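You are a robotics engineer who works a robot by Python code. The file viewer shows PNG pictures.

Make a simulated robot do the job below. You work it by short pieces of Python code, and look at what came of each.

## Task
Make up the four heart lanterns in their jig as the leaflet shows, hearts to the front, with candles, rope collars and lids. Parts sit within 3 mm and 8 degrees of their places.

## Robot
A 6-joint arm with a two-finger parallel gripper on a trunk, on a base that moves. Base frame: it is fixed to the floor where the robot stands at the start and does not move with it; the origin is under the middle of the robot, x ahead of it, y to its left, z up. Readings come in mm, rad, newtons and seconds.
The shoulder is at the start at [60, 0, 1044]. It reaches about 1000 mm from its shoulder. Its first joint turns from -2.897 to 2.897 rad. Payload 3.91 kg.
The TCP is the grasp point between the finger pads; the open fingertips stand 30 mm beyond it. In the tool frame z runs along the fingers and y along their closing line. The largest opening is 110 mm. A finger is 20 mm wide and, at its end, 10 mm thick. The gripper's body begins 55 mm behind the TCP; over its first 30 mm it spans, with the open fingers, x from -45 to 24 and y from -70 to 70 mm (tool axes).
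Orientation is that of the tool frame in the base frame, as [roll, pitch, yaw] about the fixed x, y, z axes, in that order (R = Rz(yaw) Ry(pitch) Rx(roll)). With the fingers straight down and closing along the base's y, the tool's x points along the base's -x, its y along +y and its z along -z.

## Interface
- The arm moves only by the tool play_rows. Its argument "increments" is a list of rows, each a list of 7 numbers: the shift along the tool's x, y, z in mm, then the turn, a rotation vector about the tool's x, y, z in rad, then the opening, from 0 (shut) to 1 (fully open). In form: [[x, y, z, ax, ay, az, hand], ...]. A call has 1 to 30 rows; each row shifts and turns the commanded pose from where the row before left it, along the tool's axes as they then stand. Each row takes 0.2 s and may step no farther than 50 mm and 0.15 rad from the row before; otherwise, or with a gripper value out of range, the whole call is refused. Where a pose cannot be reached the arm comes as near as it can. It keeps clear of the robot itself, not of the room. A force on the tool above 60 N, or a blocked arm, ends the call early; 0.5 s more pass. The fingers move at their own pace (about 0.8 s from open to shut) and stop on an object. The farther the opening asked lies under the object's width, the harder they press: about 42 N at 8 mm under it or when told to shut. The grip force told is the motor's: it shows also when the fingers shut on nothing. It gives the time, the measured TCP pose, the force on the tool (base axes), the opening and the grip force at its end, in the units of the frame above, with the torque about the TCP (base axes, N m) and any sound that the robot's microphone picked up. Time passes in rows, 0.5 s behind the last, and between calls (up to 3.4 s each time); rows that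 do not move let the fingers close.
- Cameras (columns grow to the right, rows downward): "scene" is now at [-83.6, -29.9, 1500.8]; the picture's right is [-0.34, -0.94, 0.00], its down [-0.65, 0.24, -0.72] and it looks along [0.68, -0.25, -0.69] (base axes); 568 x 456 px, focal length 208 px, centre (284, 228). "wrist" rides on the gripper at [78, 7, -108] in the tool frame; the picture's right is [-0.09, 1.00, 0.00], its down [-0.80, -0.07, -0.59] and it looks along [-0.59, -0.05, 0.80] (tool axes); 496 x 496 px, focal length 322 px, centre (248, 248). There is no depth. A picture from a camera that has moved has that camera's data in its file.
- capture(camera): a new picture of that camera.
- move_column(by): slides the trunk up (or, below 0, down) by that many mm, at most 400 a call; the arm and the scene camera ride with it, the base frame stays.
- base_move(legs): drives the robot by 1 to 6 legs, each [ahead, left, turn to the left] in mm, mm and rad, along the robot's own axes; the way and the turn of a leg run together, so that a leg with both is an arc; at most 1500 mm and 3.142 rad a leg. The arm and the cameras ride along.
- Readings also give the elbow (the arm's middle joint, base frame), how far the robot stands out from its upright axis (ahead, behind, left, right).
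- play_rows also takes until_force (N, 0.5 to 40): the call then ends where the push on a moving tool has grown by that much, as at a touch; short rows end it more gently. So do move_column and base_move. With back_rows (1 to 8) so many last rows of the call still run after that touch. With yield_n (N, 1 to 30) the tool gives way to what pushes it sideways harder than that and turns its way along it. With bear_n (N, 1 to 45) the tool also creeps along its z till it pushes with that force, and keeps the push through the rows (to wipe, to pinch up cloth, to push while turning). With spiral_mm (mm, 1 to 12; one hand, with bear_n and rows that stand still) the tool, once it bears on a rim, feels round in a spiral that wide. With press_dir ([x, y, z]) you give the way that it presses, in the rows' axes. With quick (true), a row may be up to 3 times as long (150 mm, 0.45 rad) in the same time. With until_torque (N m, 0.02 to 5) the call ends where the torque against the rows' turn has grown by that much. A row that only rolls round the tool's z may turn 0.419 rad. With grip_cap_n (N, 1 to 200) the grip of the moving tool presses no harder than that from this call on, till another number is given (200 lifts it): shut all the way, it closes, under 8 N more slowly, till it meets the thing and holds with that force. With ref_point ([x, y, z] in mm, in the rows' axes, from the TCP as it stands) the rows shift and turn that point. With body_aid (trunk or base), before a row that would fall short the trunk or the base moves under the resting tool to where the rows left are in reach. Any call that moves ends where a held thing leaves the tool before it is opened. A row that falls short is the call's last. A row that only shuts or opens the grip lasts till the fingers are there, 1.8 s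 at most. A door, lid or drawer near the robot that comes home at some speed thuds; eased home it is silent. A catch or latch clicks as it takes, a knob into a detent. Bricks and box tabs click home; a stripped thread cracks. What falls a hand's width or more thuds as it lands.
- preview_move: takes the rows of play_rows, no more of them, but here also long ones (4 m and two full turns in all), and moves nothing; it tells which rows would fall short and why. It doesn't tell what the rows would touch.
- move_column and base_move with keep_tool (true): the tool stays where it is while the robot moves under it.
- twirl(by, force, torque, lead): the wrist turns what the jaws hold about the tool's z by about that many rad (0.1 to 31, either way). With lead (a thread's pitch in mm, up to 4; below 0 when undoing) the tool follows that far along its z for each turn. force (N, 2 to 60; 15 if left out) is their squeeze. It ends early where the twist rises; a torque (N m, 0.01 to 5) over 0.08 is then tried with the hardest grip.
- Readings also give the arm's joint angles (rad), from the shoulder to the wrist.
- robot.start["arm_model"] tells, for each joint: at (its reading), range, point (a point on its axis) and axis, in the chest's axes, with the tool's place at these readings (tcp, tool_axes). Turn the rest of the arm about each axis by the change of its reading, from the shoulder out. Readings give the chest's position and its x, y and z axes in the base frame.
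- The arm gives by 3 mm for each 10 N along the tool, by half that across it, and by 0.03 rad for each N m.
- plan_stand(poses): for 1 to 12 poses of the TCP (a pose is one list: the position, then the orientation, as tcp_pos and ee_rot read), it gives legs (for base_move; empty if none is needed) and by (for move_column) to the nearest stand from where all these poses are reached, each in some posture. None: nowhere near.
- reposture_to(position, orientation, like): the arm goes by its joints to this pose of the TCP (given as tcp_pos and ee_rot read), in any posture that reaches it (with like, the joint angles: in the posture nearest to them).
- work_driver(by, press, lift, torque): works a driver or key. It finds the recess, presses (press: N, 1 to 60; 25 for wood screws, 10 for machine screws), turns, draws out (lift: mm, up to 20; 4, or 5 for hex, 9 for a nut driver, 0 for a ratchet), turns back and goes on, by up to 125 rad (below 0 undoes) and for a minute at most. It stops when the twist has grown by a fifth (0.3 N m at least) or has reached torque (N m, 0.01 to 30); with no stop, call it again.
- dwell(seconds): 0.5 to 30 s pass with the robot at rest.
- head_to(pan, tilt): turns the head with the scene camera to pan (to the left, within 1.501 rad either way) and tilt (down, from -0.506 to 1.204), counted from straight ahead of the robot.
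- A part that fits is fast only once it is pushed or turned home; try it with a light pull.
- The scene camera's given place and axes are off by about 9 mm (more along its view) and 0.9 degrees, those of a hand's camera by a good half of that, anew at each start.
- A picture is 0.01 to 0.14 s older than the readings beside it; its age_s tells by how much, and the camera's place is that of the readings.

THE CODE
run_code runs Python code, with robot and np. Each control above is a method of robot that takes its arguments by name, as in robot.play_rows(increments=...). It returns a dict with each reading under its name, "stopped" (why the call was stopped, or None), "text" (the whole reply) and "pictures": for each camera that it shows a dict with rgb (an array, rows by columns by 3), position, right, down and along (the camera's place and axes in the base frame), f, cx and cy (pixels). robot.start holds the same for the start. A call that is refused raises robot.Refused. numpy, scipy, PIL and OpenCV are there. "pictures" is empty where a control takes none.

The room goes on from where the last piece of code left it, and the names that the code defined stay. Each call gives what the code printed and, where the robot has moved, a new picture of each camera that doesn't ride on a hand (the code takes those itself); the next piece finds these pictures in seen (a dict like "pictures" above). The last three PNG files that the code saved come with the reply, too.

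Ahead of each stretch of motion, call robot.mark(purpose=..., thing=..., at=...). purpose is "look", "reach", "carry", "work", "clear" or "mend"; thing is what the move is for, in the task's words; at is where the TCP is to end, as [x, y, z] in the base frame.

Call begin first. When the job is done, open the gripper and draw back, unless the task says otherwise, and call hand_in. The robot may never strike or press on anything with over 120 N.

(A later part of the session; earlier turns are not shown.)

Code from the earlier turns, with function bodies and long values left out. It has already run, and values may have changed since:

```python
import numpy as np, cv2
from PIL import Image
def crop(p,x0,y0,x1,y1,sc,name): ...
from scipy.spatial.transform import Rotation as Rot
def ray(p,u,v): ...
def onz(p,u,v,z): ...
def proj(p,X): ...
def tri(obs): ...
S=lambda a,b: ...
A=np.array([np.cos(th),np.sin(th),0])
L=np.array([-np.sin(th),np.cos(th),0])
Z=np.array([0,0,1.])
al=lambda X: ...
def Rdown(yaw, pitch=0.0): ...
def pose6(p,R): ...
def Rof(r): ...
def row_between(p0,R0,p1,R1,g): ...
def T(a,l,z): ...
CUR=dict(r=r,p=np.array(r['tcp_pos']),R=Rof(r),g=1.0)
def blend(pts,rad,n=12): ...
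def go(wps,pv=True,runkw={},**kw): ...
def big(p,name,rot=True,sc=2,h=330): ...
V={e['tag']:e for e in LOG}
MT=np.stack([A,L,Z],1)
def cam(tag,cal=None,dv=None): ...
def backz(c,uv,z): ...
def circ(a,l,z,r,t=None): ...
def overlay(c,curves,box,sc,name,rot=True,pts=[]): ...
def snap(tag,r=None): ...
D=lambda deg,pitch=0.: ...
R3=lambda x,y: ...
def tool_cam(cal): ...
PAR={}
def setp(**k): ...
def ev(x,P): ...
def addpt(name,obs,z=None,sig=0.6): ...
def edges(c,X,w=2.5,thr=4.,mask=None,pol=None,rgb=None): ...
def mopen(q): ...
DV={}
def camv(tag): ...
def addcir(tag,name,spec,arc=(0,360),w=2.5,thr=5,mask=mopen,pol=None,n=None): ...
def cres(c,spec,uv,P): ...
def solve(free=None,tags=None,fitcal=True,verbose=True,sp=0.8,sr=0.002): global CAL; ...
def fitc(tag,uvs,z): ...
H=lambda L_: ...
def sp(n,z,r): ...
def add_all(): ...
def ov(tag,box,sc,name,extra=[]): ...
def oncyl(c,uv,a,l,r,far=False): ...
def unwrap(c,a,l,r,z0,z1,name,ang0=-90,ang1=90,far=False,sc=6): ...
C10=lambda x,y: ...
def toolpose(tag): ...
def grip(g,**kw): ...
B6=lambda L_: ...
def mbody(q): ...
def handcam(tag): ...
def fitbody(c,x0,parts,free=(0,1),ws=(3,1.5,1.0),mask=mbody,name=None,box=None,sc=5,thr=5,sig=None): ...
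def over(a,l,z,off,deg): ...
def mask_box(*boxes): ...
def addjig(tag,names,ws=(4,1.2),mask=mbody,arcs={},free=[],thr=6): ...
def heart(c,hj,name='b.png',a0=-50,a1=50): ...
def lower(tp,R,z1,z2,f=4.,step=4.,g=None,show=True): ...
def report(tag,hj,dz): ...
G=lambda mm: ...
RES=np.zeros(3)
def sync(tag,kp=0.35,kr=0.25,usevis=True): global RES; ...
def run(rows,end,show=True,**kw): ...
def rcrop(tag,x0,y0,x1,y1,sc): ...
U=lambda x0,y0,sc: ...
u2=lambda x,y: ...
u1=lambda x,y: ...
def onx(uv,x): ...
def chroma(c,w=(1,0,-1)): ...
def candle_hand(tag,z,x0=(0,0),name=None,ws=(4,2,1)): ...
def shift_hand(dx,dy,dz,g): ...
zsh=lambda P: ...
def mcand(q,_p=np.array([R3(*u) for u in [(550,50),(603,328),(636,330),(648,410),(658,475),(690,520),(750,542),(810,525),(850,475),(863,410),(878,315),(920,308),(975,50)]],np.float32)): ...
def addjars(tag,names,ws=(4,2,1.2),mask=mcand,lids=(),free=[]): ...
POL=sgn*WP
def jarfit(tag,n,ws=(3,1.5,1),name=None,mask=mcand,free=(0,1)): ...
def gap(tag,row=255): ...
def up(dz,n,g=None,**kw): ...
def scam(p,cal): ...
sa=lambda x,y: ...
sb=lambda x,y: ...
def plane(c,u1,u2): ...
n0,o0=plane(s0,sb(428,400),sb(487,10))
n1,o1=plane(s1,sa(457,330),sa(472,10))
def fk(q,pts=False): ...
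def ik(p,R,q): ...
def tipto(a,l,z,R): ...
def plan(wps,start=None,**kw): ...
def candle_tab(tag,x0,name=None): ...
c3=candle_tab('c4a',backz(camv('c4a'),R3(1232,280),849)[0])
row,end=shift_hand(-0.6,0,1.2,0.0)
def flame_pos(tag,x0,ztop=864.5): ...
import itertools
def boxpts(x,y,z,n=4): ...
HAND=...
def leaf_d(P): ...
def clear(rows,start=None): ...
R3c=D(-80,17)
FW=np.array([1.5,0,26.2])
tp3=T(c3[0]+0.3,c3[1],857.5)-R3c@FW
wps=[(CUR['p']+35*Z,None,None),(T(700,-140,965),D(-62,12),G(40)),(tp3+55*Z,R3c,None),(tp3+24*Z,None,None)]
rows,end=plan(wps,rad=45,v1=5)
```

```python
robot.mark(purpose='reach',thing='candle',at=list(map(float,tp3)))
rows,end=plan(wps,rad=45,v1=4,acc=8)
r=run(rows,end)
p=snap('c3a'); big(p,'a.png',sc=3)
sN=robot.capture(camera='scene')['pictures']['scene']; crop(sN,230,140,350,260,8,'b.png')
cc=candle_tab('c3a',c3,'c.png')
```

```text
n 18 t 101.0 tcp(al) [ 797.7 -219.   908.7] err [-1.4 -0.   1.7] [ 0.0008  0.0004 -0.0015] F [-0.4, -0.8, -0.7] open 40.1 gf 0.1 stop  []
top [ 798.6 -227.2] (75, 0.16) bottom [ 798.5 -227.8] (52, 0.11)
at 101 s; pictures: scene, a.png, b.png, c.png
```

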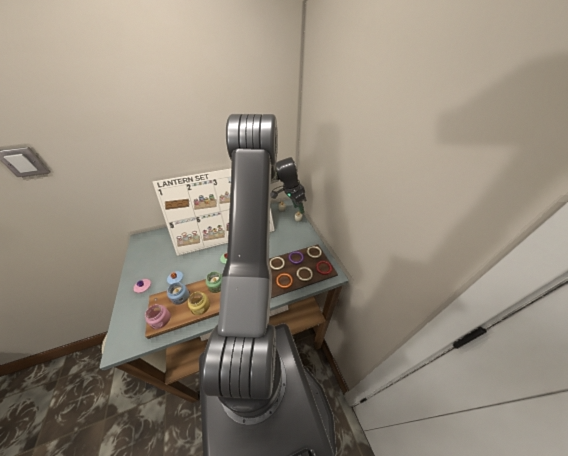

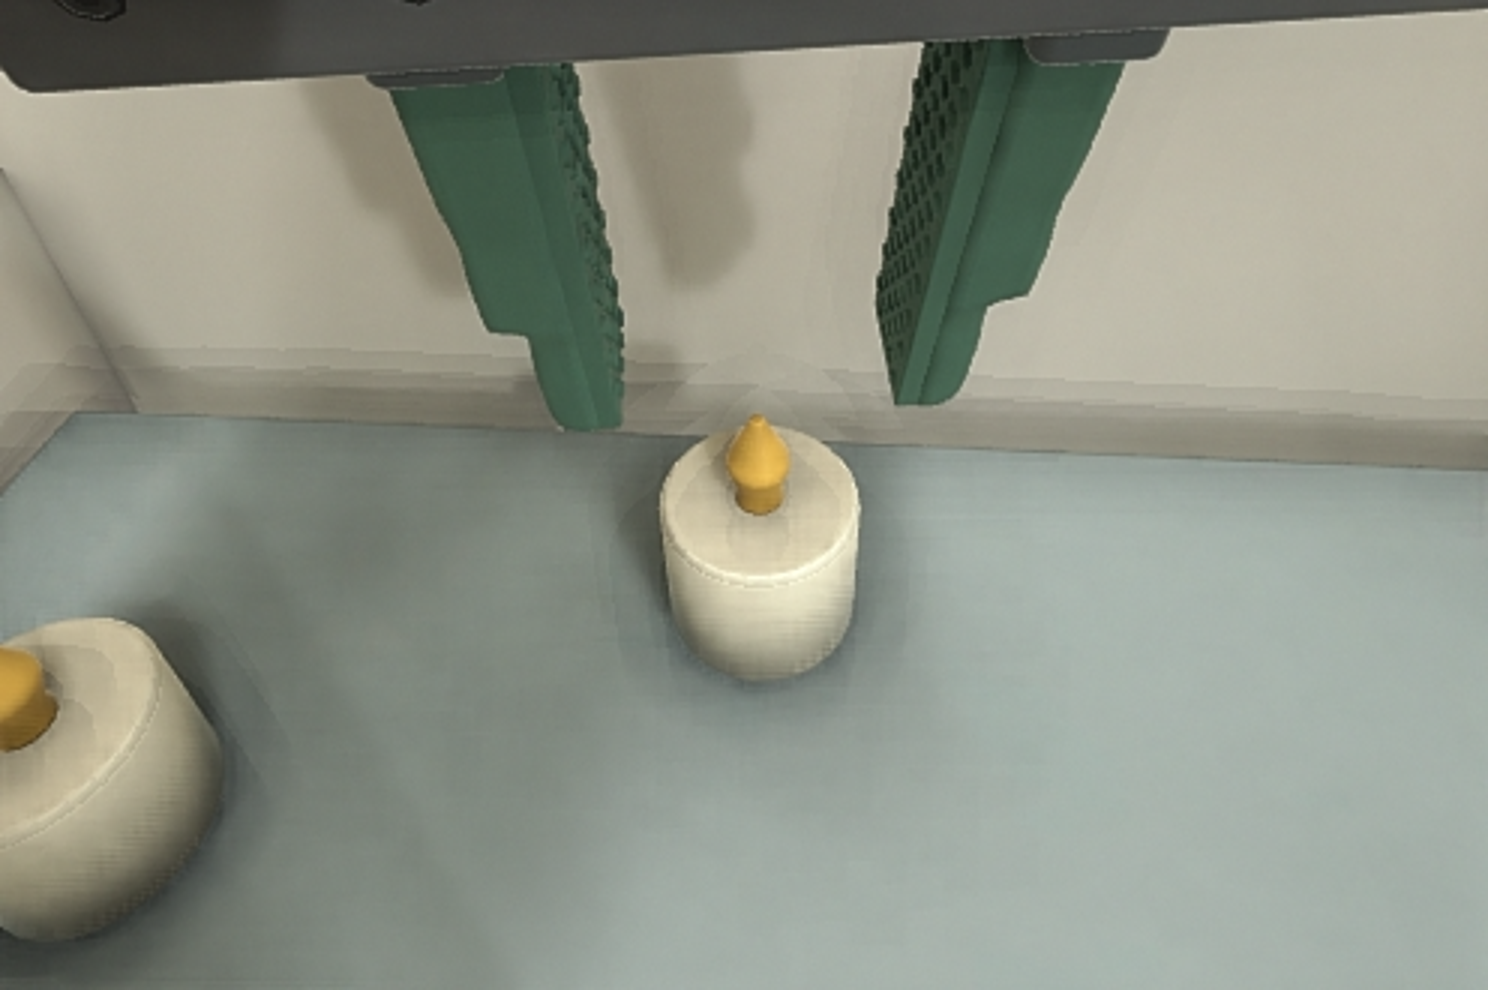

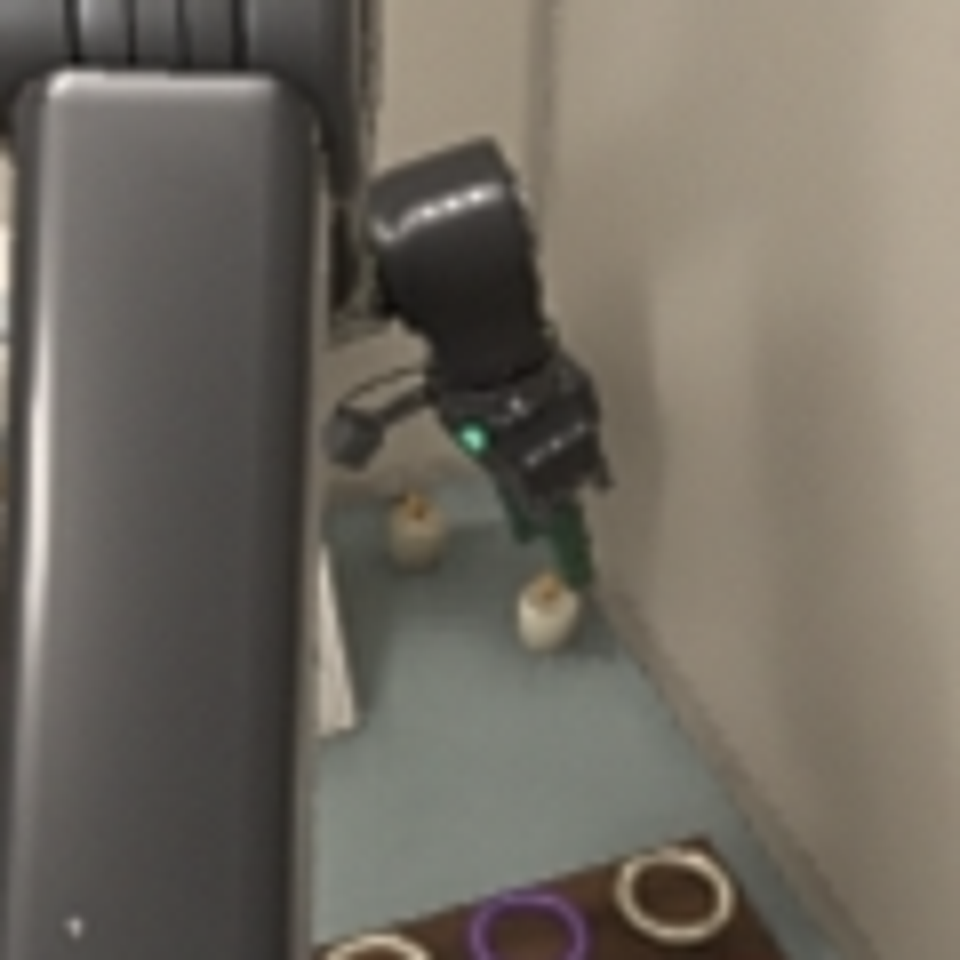

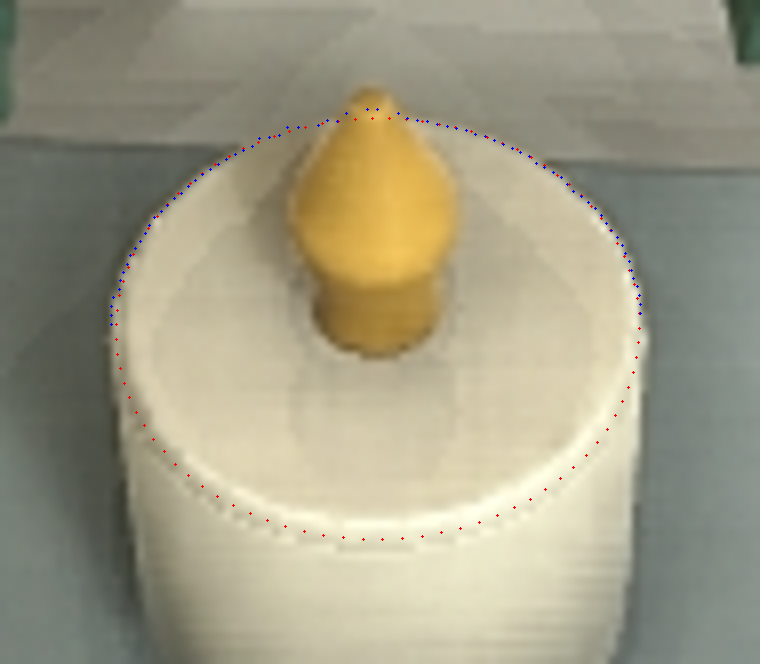

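```python
c=camv('c3a')
n2,o2=plane(c,R3(2,172),R3(135,408))
for z in (850,1000): print('corner',np.linalg.solve(np.array([n2[:2],n1[:2]]),[n2@o2-n2[2]*z,n1@o1-n1[2]*z]).round(0),np.linalg.solve(np.array([n2[:2],n0[:2]]),[n2@o2-n2[2]*z,n0@o0-n0[2]*z]).round(0))
print('table corner',backz(c,R3(77,412),818).round(1),backz(c,R3(1400,466),818).round(1))
print('tip',tri([(c,*R3(757,415)),(camv('c4a'),*R3(1275,213))]))
f=fitbody(c,(901,-177,849),[(0,17.1,(-140,-20))],free=(0,1),ws=(8,4,2,1),mask=None); print(f, np.round(fitc('c3a',[R3(*u) for u in [(5,640),(60,621),(110,618),(150,640),(161,675),(140,735),(80,800),(10,843)]],849),1))
print(al(toolpose('c3a')[0]))
bias=sync('c3a',0.5,0.3); print(al(bias),al(RES))
tp=T(cc[0],cc[1]+0.6,857.3)-R3c@FW-(bias+0.6*RES)*[1,1,0]
r=go([(tp+12*Z,R3c,G(24)),(tp,None,None)],rad=6,vmax=10,v0=6,v1=3)
p=snap('c3b'); Image.fromarray(rcrop('c3b',570,240,960,660,7)).save('b.png')
def held_candle(tag,ztop,x0,ws=(4,2,1),ch=True):
    c=camv(tag); f=fitbody(chroma(c) if ch else c,(x0[0],x0[1],ztop),[(-30,17.1,(-70,70))],free=(0,1),ws=ws,name='c.png',sc=7)
    tp_,R_=toolpose(tag); X=T(f[0][0],f[0][1],ztop); print('candle',f[0][:3].round(1),f[1:],'flame in tool',(R_.T@(X+8.5*Z-tp_)).round(1)); return R_.T@(X-tp_)
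print(al(toolpose('c3b')[0])); held_candle('c3b',849,cc)
```

```text
corner [ 967. -279.] [ 961. -274.]
corner [ 969. -280.] [ 964. -276.]
table corner [[ 967.9 -265.4  818. ]] [[ 662.9 -271.7  818. ]]
tip (array([ 798.14166656, -223.88556591,  872.18042645]), [np.float64(0.6418246076627652), np.float64(0.6418246076626972)])
(array([ 901.0509999 , -178.54404165,  849.        ,    0.        ]), 5, 0.24) [ 900.5 -178.4   17.4]
[ 797.6 -220.3  908.8]
sync [-1.5 -0.7  1.7] [ 0.0008  0.0013 -0.001 ]
[-0.  -0.7  0. ] [-0.7 -0.3  0.9]
n 3 t 102.1 tcp(al) [ 797.  -218.5  881.9] err [-1.   1.4 -0.9] [ 0.0008  0.0004 -0.0015] F [0.1, -0.4, -0.8] open 28.2 gf 0.1 stop  []
[ 796.9 -219.6  883. ]
candle [ 798.2 -227.2  849. ] (58, 0.12) flame in tool [ 0.1  0.  26.6]
at 102 s; pictures: scene, b.png, c.png
```

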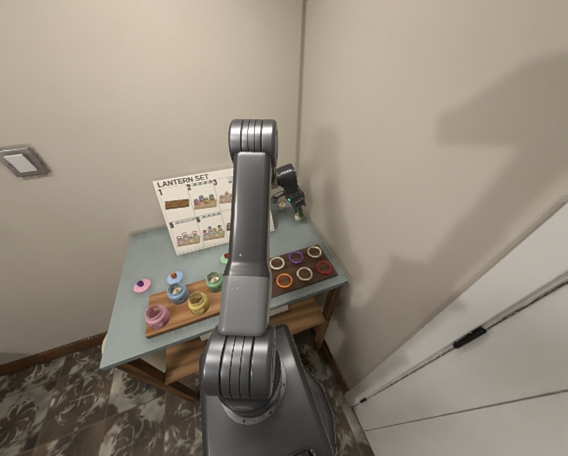

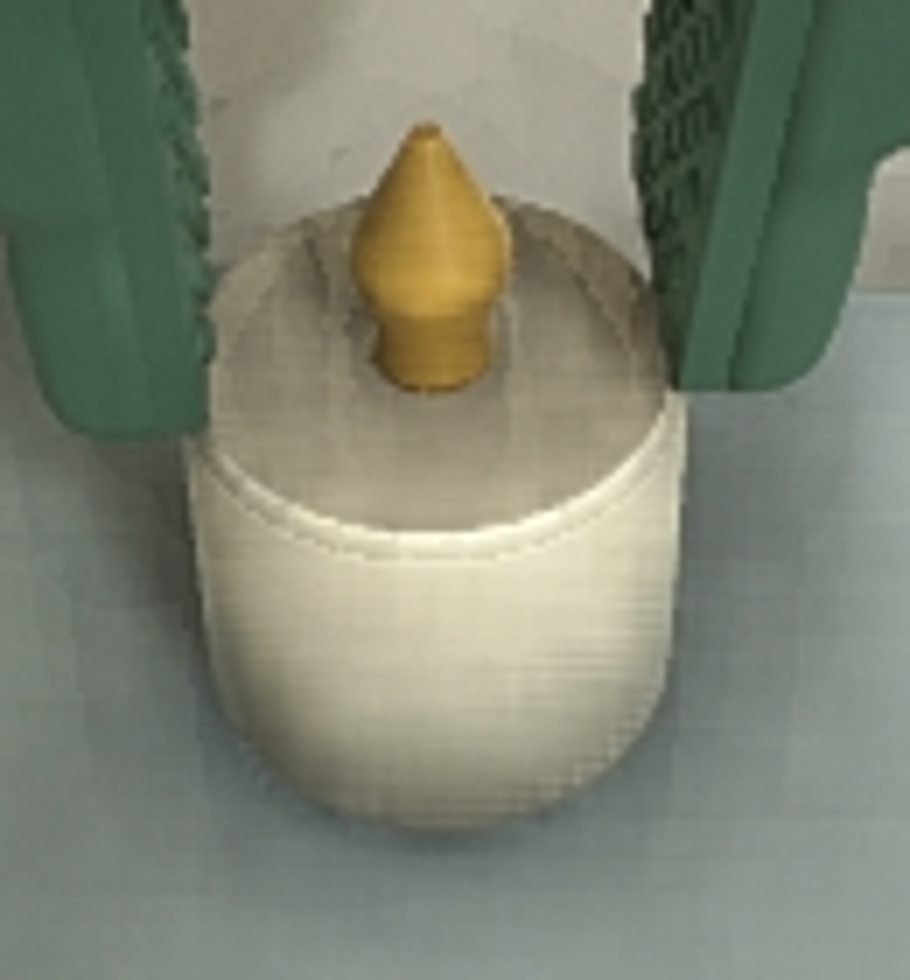

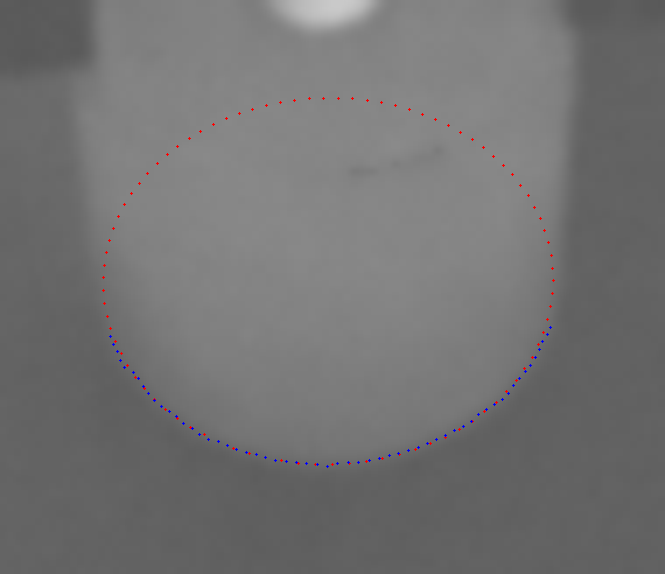

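```python
r=grip(0.0,grip_cap_n=14)
p=snap('c3c'); Image.fromarray(rcrop('c3c',570,240,960,660,7)).save('b.png')
print(al(toolpose('c3c')[0])); off=held_candle('c3c',849,cc); print(off)
```

```text
n 1 t 103.6 tcp(al) [ 797.2 -219.   883.2] err [-0.8  0.9  0.4] [ 0.0036 -0.0011 -0.0022] F [-0.2, -0.2, -0.3] open 9.4 gf 18.4 stop  []
[ 797.7 -219.9  883.8]
candle [ 798.9 -228.   849. ] (57, 0.12) flame in tool [-0.3 -0.2 27.6]
[ 2.11530257 -0.20276268 35.73067625]
at 104 s; pictures: scene, b.png, c.png
```

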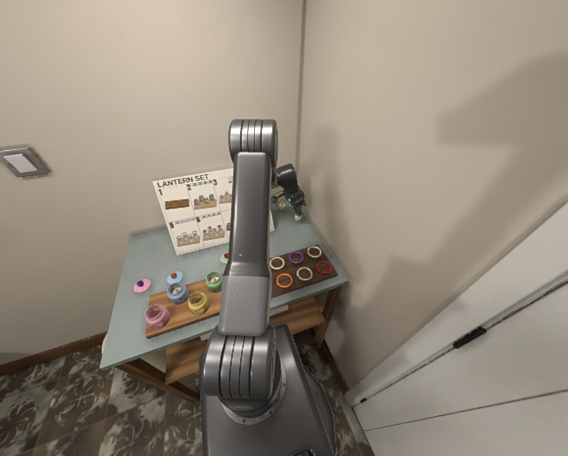

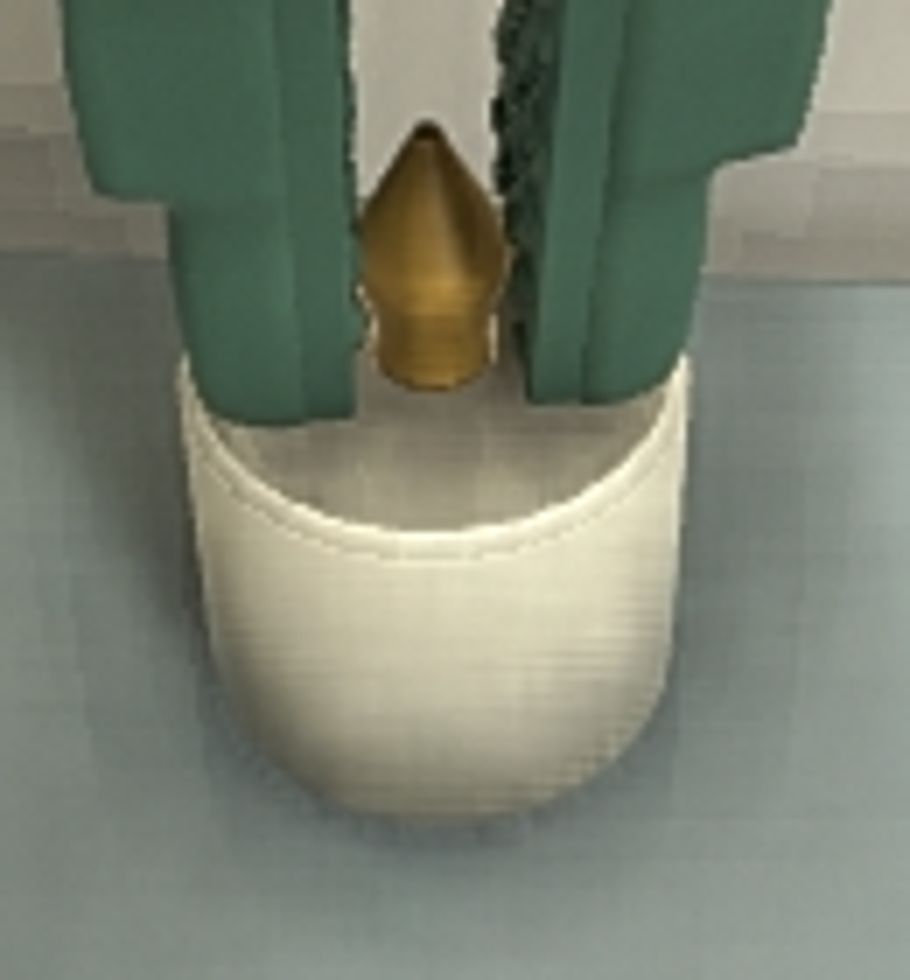

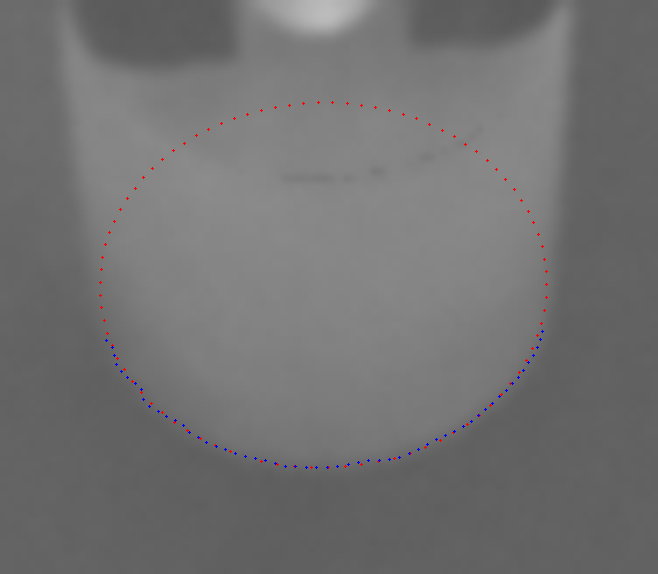

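```python
def side_width(c,x,z0,z1,ch=True):
    """apparent radius of an upright cylinder from its two side outlines"""
    o=c['position']; d=np.array(x[:2])-o[:2]; Dd=np.linalg.norm(d); b=np.arctan2(d[1],d[0]); r_=17.3; out=[]
    for s_ in (1,-1):
        an=b+s_*(np.pi/2+np.arcsin(r_/Dd)); zz=np.linspace(z0,z1,25)
        X=np.stack([x[0]+r_*np.cos(an)+0*zz,x[1]+r_*np.sin(an)+0*zz,zz],1)
        uv=edges(chroma(c) if ch else c,X,2.0,3)
        a_=[np.arctan2(*(ray(c,*u)[1][[1,0]])) for u in uv]; out.append(np.median(a_))
    return round(Dd*np.sin((out[0]-out[1])/2),3)
for tag,x in (('c1a',(881,477)),('c1b',(880.3,476.6)),('c4a',(753.2,-134.7)),('c4b',(753.3,-134.3)),('c3a',(798.5,-227.5)),('c3b',(798.2,-227.2)),('c3c',(798.9,-228))):
    c=camv(tag); x=fitbody(chroma(c),(x[0],x[1],849),[(-30,17.1,(-70,70))],free=(0,1),ws=(3,1))[0]
    print(tag,x[:2].round(1),side_width(c,x,824,842),'cam z',round(c['position'][2],1))
```

```text
c1a [881.5 477. ] 17.508 cam z 1008.2
c1b [880.5 476.6] 17.383 cam z 986.0
c4a [ 753.3 -134.7] 17.591 cam z 1007.5
c4b [ 752.1 -134.4] 17.552 cam z 984.9
c3a [ 798.5 -227.8] 17.557 cam z 984.2
c3b [ 798.2 -227.2] 17.513 cam z 958.5
c3c [ 798.9 -228. ] 17.611 cam z 959.9
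at 104 s; pictures: none, as the robot has not moved
```

```python
def held_candle(tag,ztop,x0,ws=(4,2,1),ch=True):
    c=camv(tag); f=fitbody(chroma(c) if ch else c,(x0[0],x0[1],ztop),[(-30,17.5,(-70,70))],free=(0,1),ws=ws,name='c.png',sc=7)
    tp_,R_=toolpose(tag); X=T(f[0][0],f[0][1],ztop); print('candle',f[0][:3].round(1),f[1:],'flame in tool',(R_.T@(X+8.5*Z-tp_)).round(1)); return R_.T@(X-tp_)
off=held_candle('c3c',toolpose('c3c')[0][2]-34.0,cc); print(off)
sync('c3c',0.3,0.2)
Ry=D(-45,17)
tp=T(PAR['Jy_a'],PAR['Jy_l'],931)-Ry@off
wps=[(CUR['p']+60*Z+12*L-8*A,None,0),(T(690,-110,975),D(-70,17),0),(tp+22*Z,Ry,0),(tp,None,0)]
rows,end=plan(wps,rad=35,v1=4,vmax=42); clear(rows); print(robot.preview_move(increments=rows)['text'])
robot.mark(purpose='carry',thing='candle',at=list(map(float,tp-40*Z)))
r=run(rows,end)
p=snap('c3d')
addjars('c3d',['Jg','Jy','Jb'],ws=(5,2,1.2)); print(DV['c3d'].round(4))
tp_,R_=toolpose('c3d'); X=al(tp_+R_@off); print(X); off2=held_candle('c3d',X[2],X,ws=(2,1),ch=False); print(off2)
print(jarfit('c3d','Jy'),PAR['Jy_a'],PAR['Jy_l'],PAR['hFR_a'],PAR['hFR_l'])
ov('c3d',(0,0,496,330),3,'a.png')
```

```text
candle [ 798.9 -227.9  849.8] (59, 0.13) flame in tool [-0.5 -0.2 26.8]
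[ 1.9394199  -0.18115708 34.90619396]
sync [-0.5  0.4  0.7] [ 0.0051 -0.     -0.0025]
{'right': (17, 'body', [796.0, -217.0, 898.0]), 'back': (91, 'body', [796.0, -217.0, 898.0]), 'leaflet': (25, 'cam', [796.0, -217.0, 898.0])} q [-0.89  0.29  0.    2.26 -0.48  0.69  2.06]
every row is in reach
n 18 t 108.3 tcp(al) [484.2 252.5 963.9] err [ 1.4  0.7 -1. ] [ 0.0027  0.0007 -0.004 ] F [-0.6, 0.4, -0.2] open 9.4 gf 17.9 stop  []
[ 5.9600e-01  1.4354e+00 -7.3300e-02  4.0000e-04  8.0000e-04  2.5000e-03]
[488.9 246.9 930.6]
candle [489.  247.  930.6] (53, 0.08) flame in tool [-0.5 -0.1 26.8]
[ 1.95864128 -0.10547603 34.94633722]
(array([488.6867876 , 245.83029167, 890.71571896,   0.        ]), 99, 0.25) 488.63001157437503 245.7661456743252 487.9546261640374 246.51133158893836
at 108 s; pictures: scene, c.png, a.png
```

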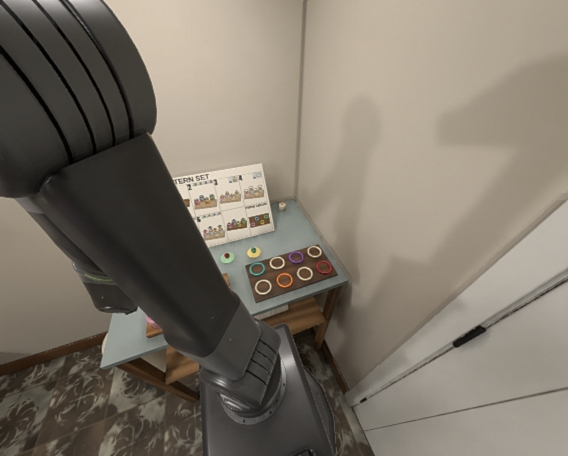

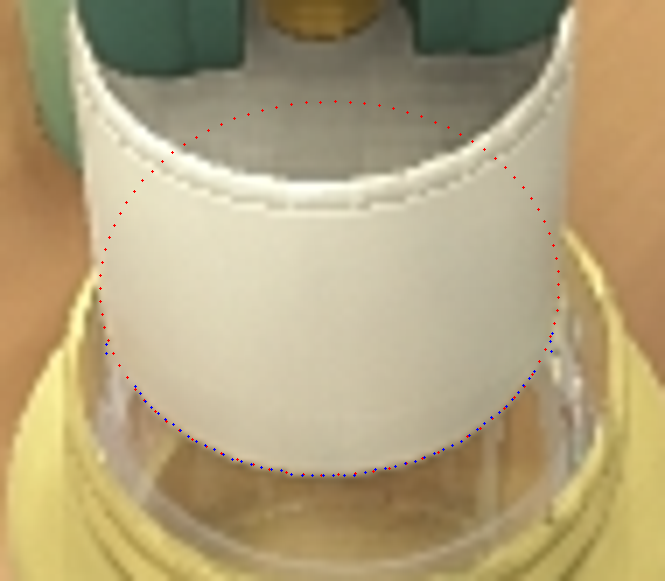

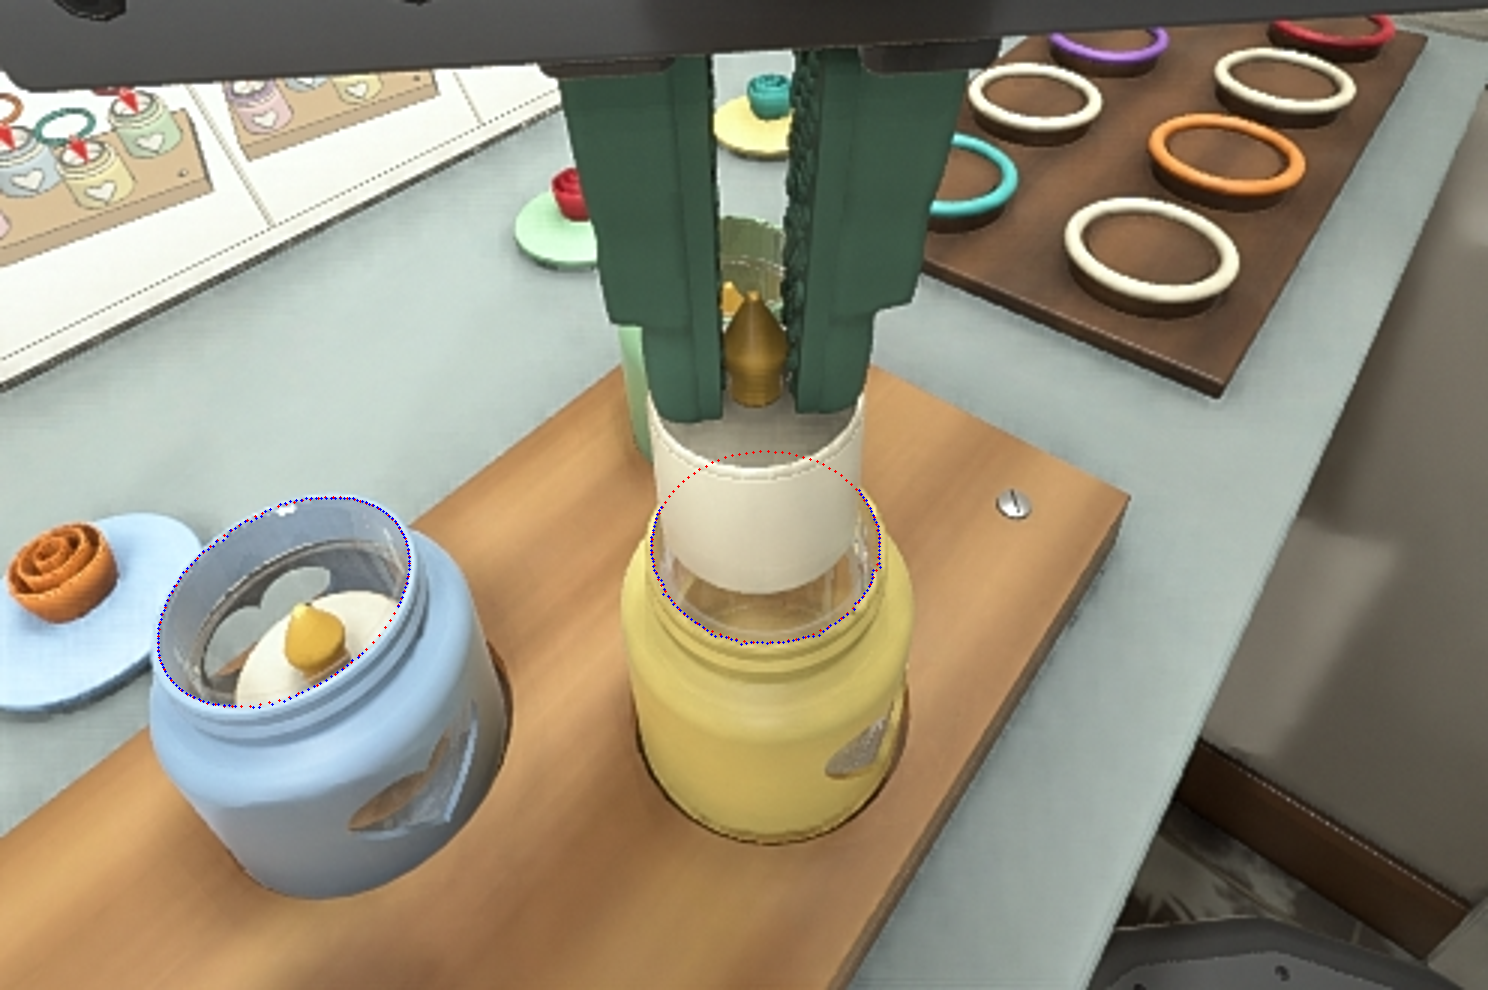

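```python
sync('c3d',0.4,0.3)
tp=T(488.4,246.0,931)-Ry@off2-0.6*RES
r=lower(tp,Ry,957,925.0,f=2.5,step=5)
p=snap('c3e'); addjars('c3e',['Jb','Jy'],ws=(4,2,1.2)); tp_,R_=toolpose('c3e'); print('tool',al(tp_),'candle top',al(tp_+R_@off2),'corner',al(tp_+R_@[10,0,30])); print(jarfit('c3e','Jy'))
Image.fromarray(rcrop('c3e',540,150,990,720,6)).save('b.png')
```

```text
sync [ 0.4  1.1 -0.3] [ 0.0019  0.0024 -0.0021]
n 9 t 110.5 tcp(al) [482.3 253.2 924.1] err [-0.1  1.6 -0.9] [ 0.0018  0.0026 -0.0047] F [0.3, 0.4, -0.2] open 9.4 gf 18.8 stop  []
tool [482.6 252.9 923.7] candle top [488.3 246.9 889.7] corner [481.9 253.5 892.1]
(array([488.61552061, 245.89451508, 890.71571896,   0.        ]), 65, 0.31)
at 111 s; pictures: scene, b.png
```

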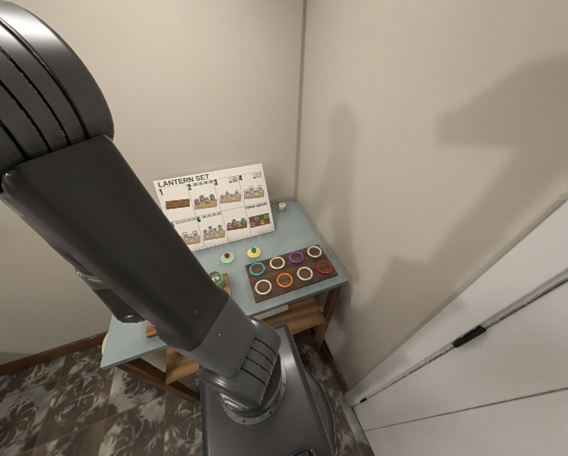

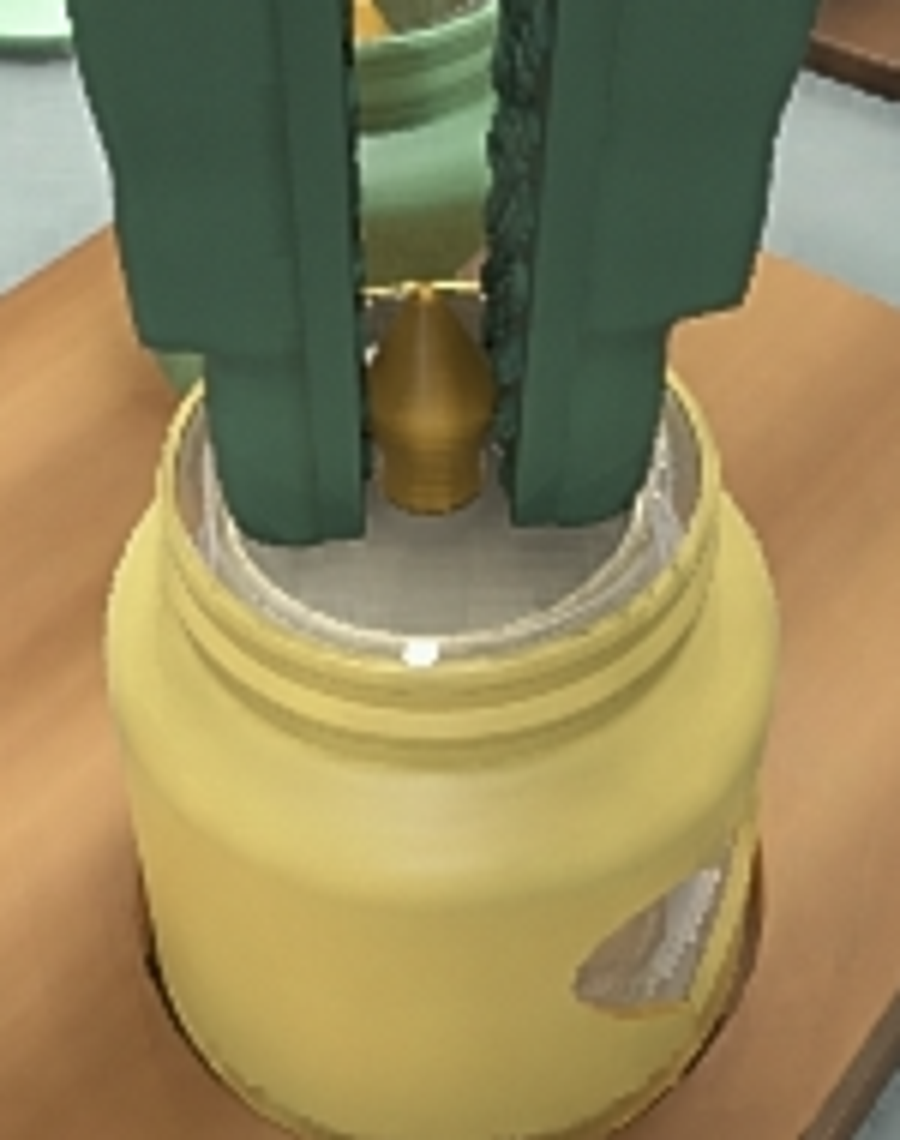

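```python
def shift_tab(da,dl,dz,g):
    d=T(da,dl,dz); dt=CUR['R'].T@d
    return [float(dt[0]),float(dt[1]),float(dt[2]),0,0,0,float(g)],(CUR['p']+d,CUR['R'],g)
robot.mark(purpose='clear',thing='candle',at=list(map(float,CUR['p']+30*Z)))
row,end=shift_tab(0.1,-0.6,1.5,0.0)
r=run([row,[0,0,0,0,0,0,G(18)]],(end[0],end[1],G(18)))
p=snap('c3f'); addjars('c3f',['Jb','Jy'],ws=(4,2,1.2)); print(al(toolpose('c3f')[0]),jarfit('c3f','Jy'))
Image.fromarray(rcrop('c3f',540,150,990,720,6)).save('b.png')
print(flame_pos('c3f',(488.5,246.2)))
sync('c3f')
R2c=D(0,14); FW2=np.array([1.0,0,26.0])
tp2=T(901,-178,857.5)-R2c@FW2
wps=[(CUR['p']+35*Z,None,None),(T(735,-165,965),D(-5,14),G(40)),(tp2+52*Z,R2c,None),(tp2+24*Z,None,None)]
rows,end=plan(wps,rad=50,v1=4,acc=8); print(len(rows)); b=clear(rows); clear(plan(wps+[(tp2,None,None)],rad=50)[0])
print(robot.preview_move(increments=rows)['text'])
```

```text
n 2 t 111.2 tcp(al) [481.7 252.1 925.5] err [-0.8  1.2 -1. ] [0.     0.0038 0.0048] F [-0.7, 0.1, 0.4] open 17.7 gf 0.1 stop  []
[481.9 252.5 925.3] (array([488.64031466, 245.78842774, 890.71571896,   0.        ]), 55, 0.33)
(array([488.03224983, 246.28152656, 864.5       ,   0.        ]), 23, 0.2)
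sync [-0.7  1.5 -1.2] [0.0015 0.0007 0.0058]
20
{'right': (24, 'body', [896.0, -178.0, 907.0]), 'back': (34, 'body', [896.0, -178.0, 907.0]), 'leaflet': (14, 'body', [842.0, -174.0, 945.0])} q [ 0.37  1.11  0.    0.8   0.1   1.   -0.41]
{'right': (24, 'body', [896.0, -178.0, 883.0]), 'back': (34, 'body', [896.0, -178.0, 883.0]), 'leaflet': (15, 'body', [856.0, -175.0, 942.0])} q [ 0.37  1.14  0.    0.81  0.11  0.96 -0.42]
every row is in reach
at 111 s; pictures: scene, b.png, c.png
```

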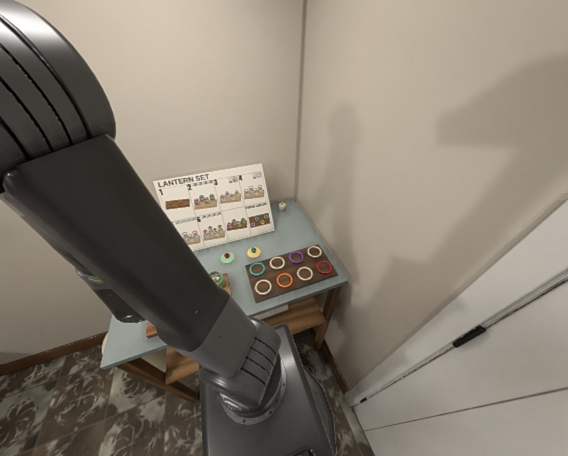

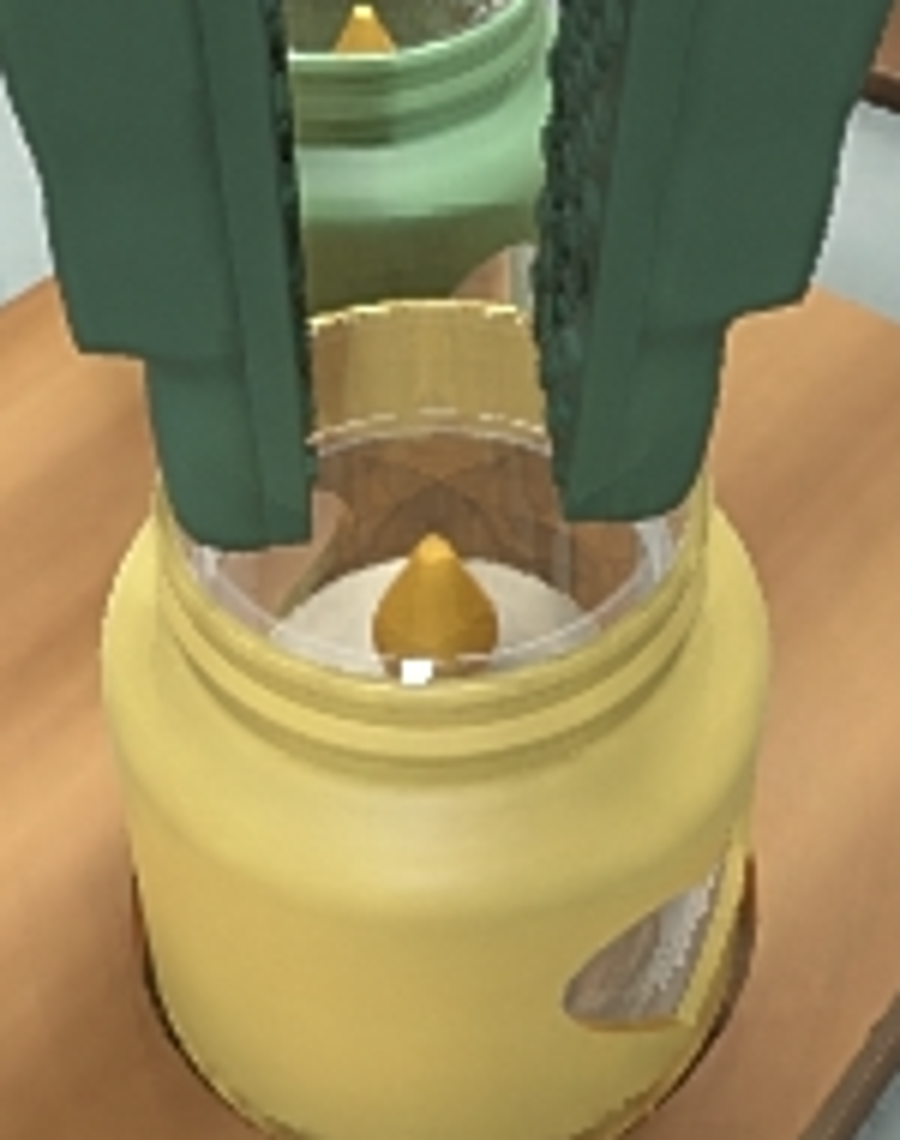

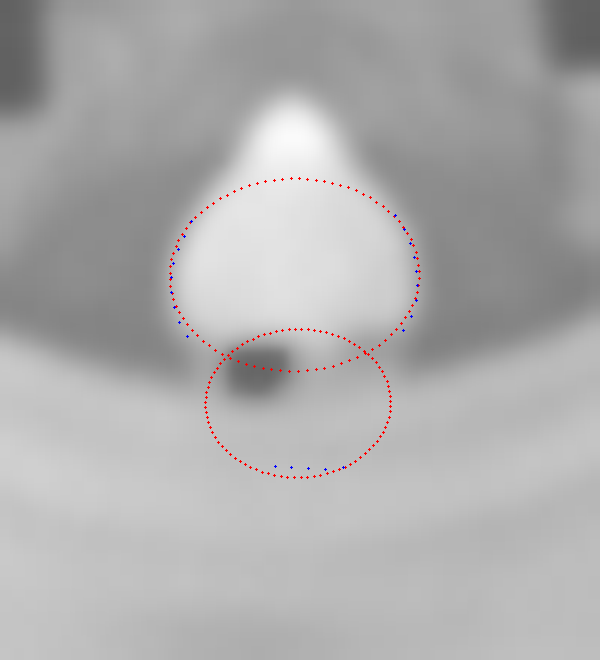

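```python
print('stand side',backz(camv('c4a'),[R3(662,58),R3(612,222)],818).round(1))
wps=[(CUR['p']+35*Z,None,None),(T(715,-183,965),D(0,14),G(40)),(tp2+52*Z-3*L,R2c,None),(tp2+24*Z,None,None)]
rows,end=plan(wps,rad=50,v1=4,acc=8); b=clear(rows)
assert b['leaflet'][0]>=15 and robot.preview_move(increments=rows)['text']=='every row is in reach'
robot.mark(purpose='reach',thing='candle',at=list(map(float,tp2)))
r=run(rows,end)
p=snap('c2a'); big(p,'a.png',sc=3)
cc=candle_tab('c2a',(901,-178),'c.png')
```

```text
stand side [[875.2 -88.7 818. ]
 [814.8 -89.9 818. ]]
{'right': (20, 'body', [799.0, -182.0, 951.0]), 'back': (34, 'body', [896.0, -178.0, 907.0]), 'leaflet': (18, 'body', [896.0, -178.0, 907.0])} q [ 0.37  1.11  0.    0.8   0.1   1.   -0.41]
n 20 t 116.3 tcp(al) [ 896.2 -179.7  907.2] err [ 0.5 -1.7  0.2] [-0.0017 -0.0033 -0.0047] F [-0.3, 0.3, 0.6] open 39.8 gf 0.0 stop  []
top [ 899.6 -177.1] (77, 0.11) bottom [ 900.3 -177. ] (52, 0.19)
at 116 s; pictures: scene, a.png, c.png
```

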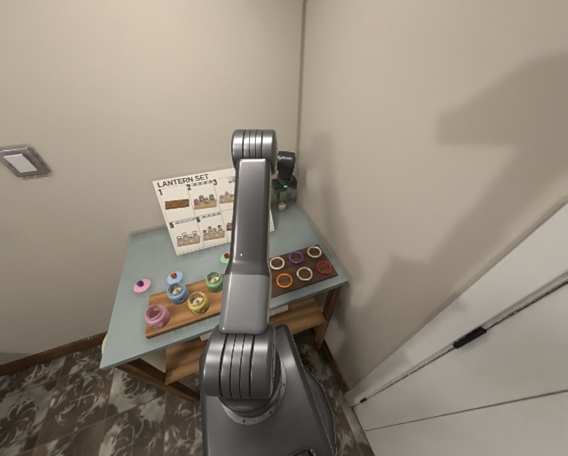

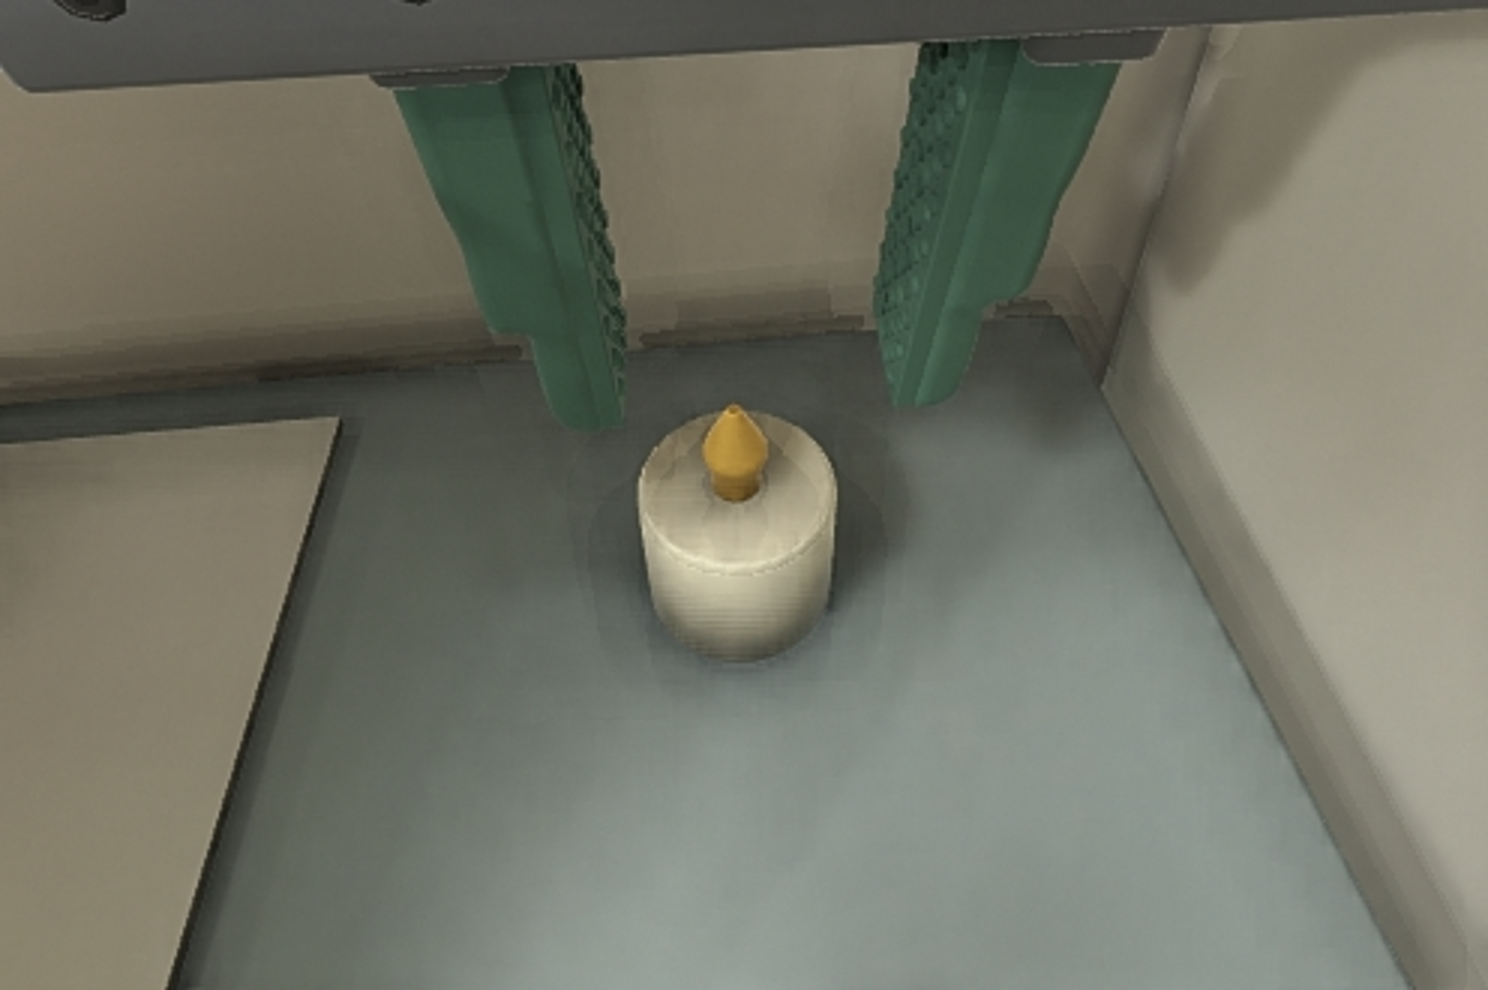

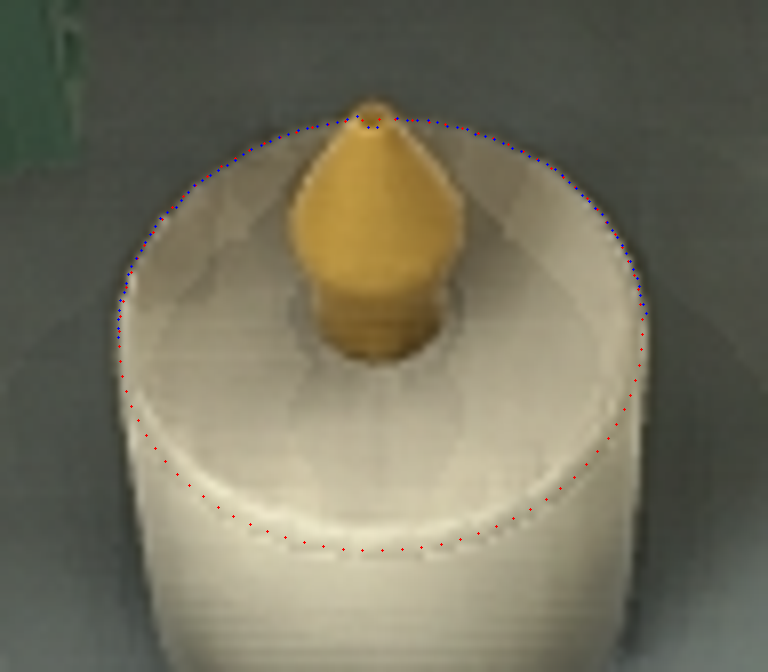

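```python
bias=sync('c2a',0.5,0.4); print(al(bias),al(RES))
tp=T(cc[0]+0.3,cc[1],857.3)-R2c@FW2-(bias+0.6*RES)*[1,1,0]
r=go([(tp+12*Z,R2c,G(24)),(tp,None,None)],rad=6,vmax=10,v0=6,v1=3)
p=snap('c2b'); Image.fromarray(rcrop('c2b',570,240,960,660,7)).save('b.png')
z_=(toolpose('c2b')[0][2]-V['c2b']['tcp'][2])/2
off=held_candle('c2b',849+z_,cc); fl=off+toolpose('c2b')[1].T@(8.5*Z); print(al(toolpose('c2b')[0]),off)
if abs(fl[0]-1)<2.5 and abs(fl[1])<2.5 and 24<fl[2]<27.6:
    r=grip(0.0,grip_cap_n=14)
    p=snap('c2c'); Image.fromarray(rcrop('c2c',570,240,960,660,7)).save('a.png')
    tp_,R_=toolpose('c2c'); X=al(tp_+R_@off); off=held_candle('c2c',X[2],X); print(off, side_width(camv('c2c'),al(tp_+R_@off),X[2]-25,X[2]-7))
```

```text
sync [-0.6 -2.1  0.2] [-0.0029 -0.0028 -0.0047]
[-1.1 -0.4 -0. ] [-0.3 -1.1  0.1]
n 3 t 117.4 tcp(al) [ 896.1 -175.8  884.1] err [-0.2  0.1  1.3] [ 0.0028 -0.0027  0.0013] F [-0.7, 0.6, -1.2] open 27.9 gf 0.1 stop  []
candle [ 902.3 -177.3  849.1] (58, 0.16) flame in tool [ 0.  -0.3 27.6]
[ 895.7 -177.   884.4] [ 2.06778617 -0.2715754  35.80438588]
n 1 t 118.9 tcp(al) [ 897.7 -176.1  885. ] err [ 1.4 -0.2  2.2] [-0.0053  0.0043  0.0028] F [-1.3, -0.3, 0.2] open 9.6 gf 20.7 stop  []
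candle [ 902.8 -177.7  851.1] (58, 0.14) flame in tool [ 0.4 -0.4 27.4]
[ 2.43583736 -0.35413322 35.66560594] 17.542
at 119 s; pictures: scene, b.png, a.png, c.png
```

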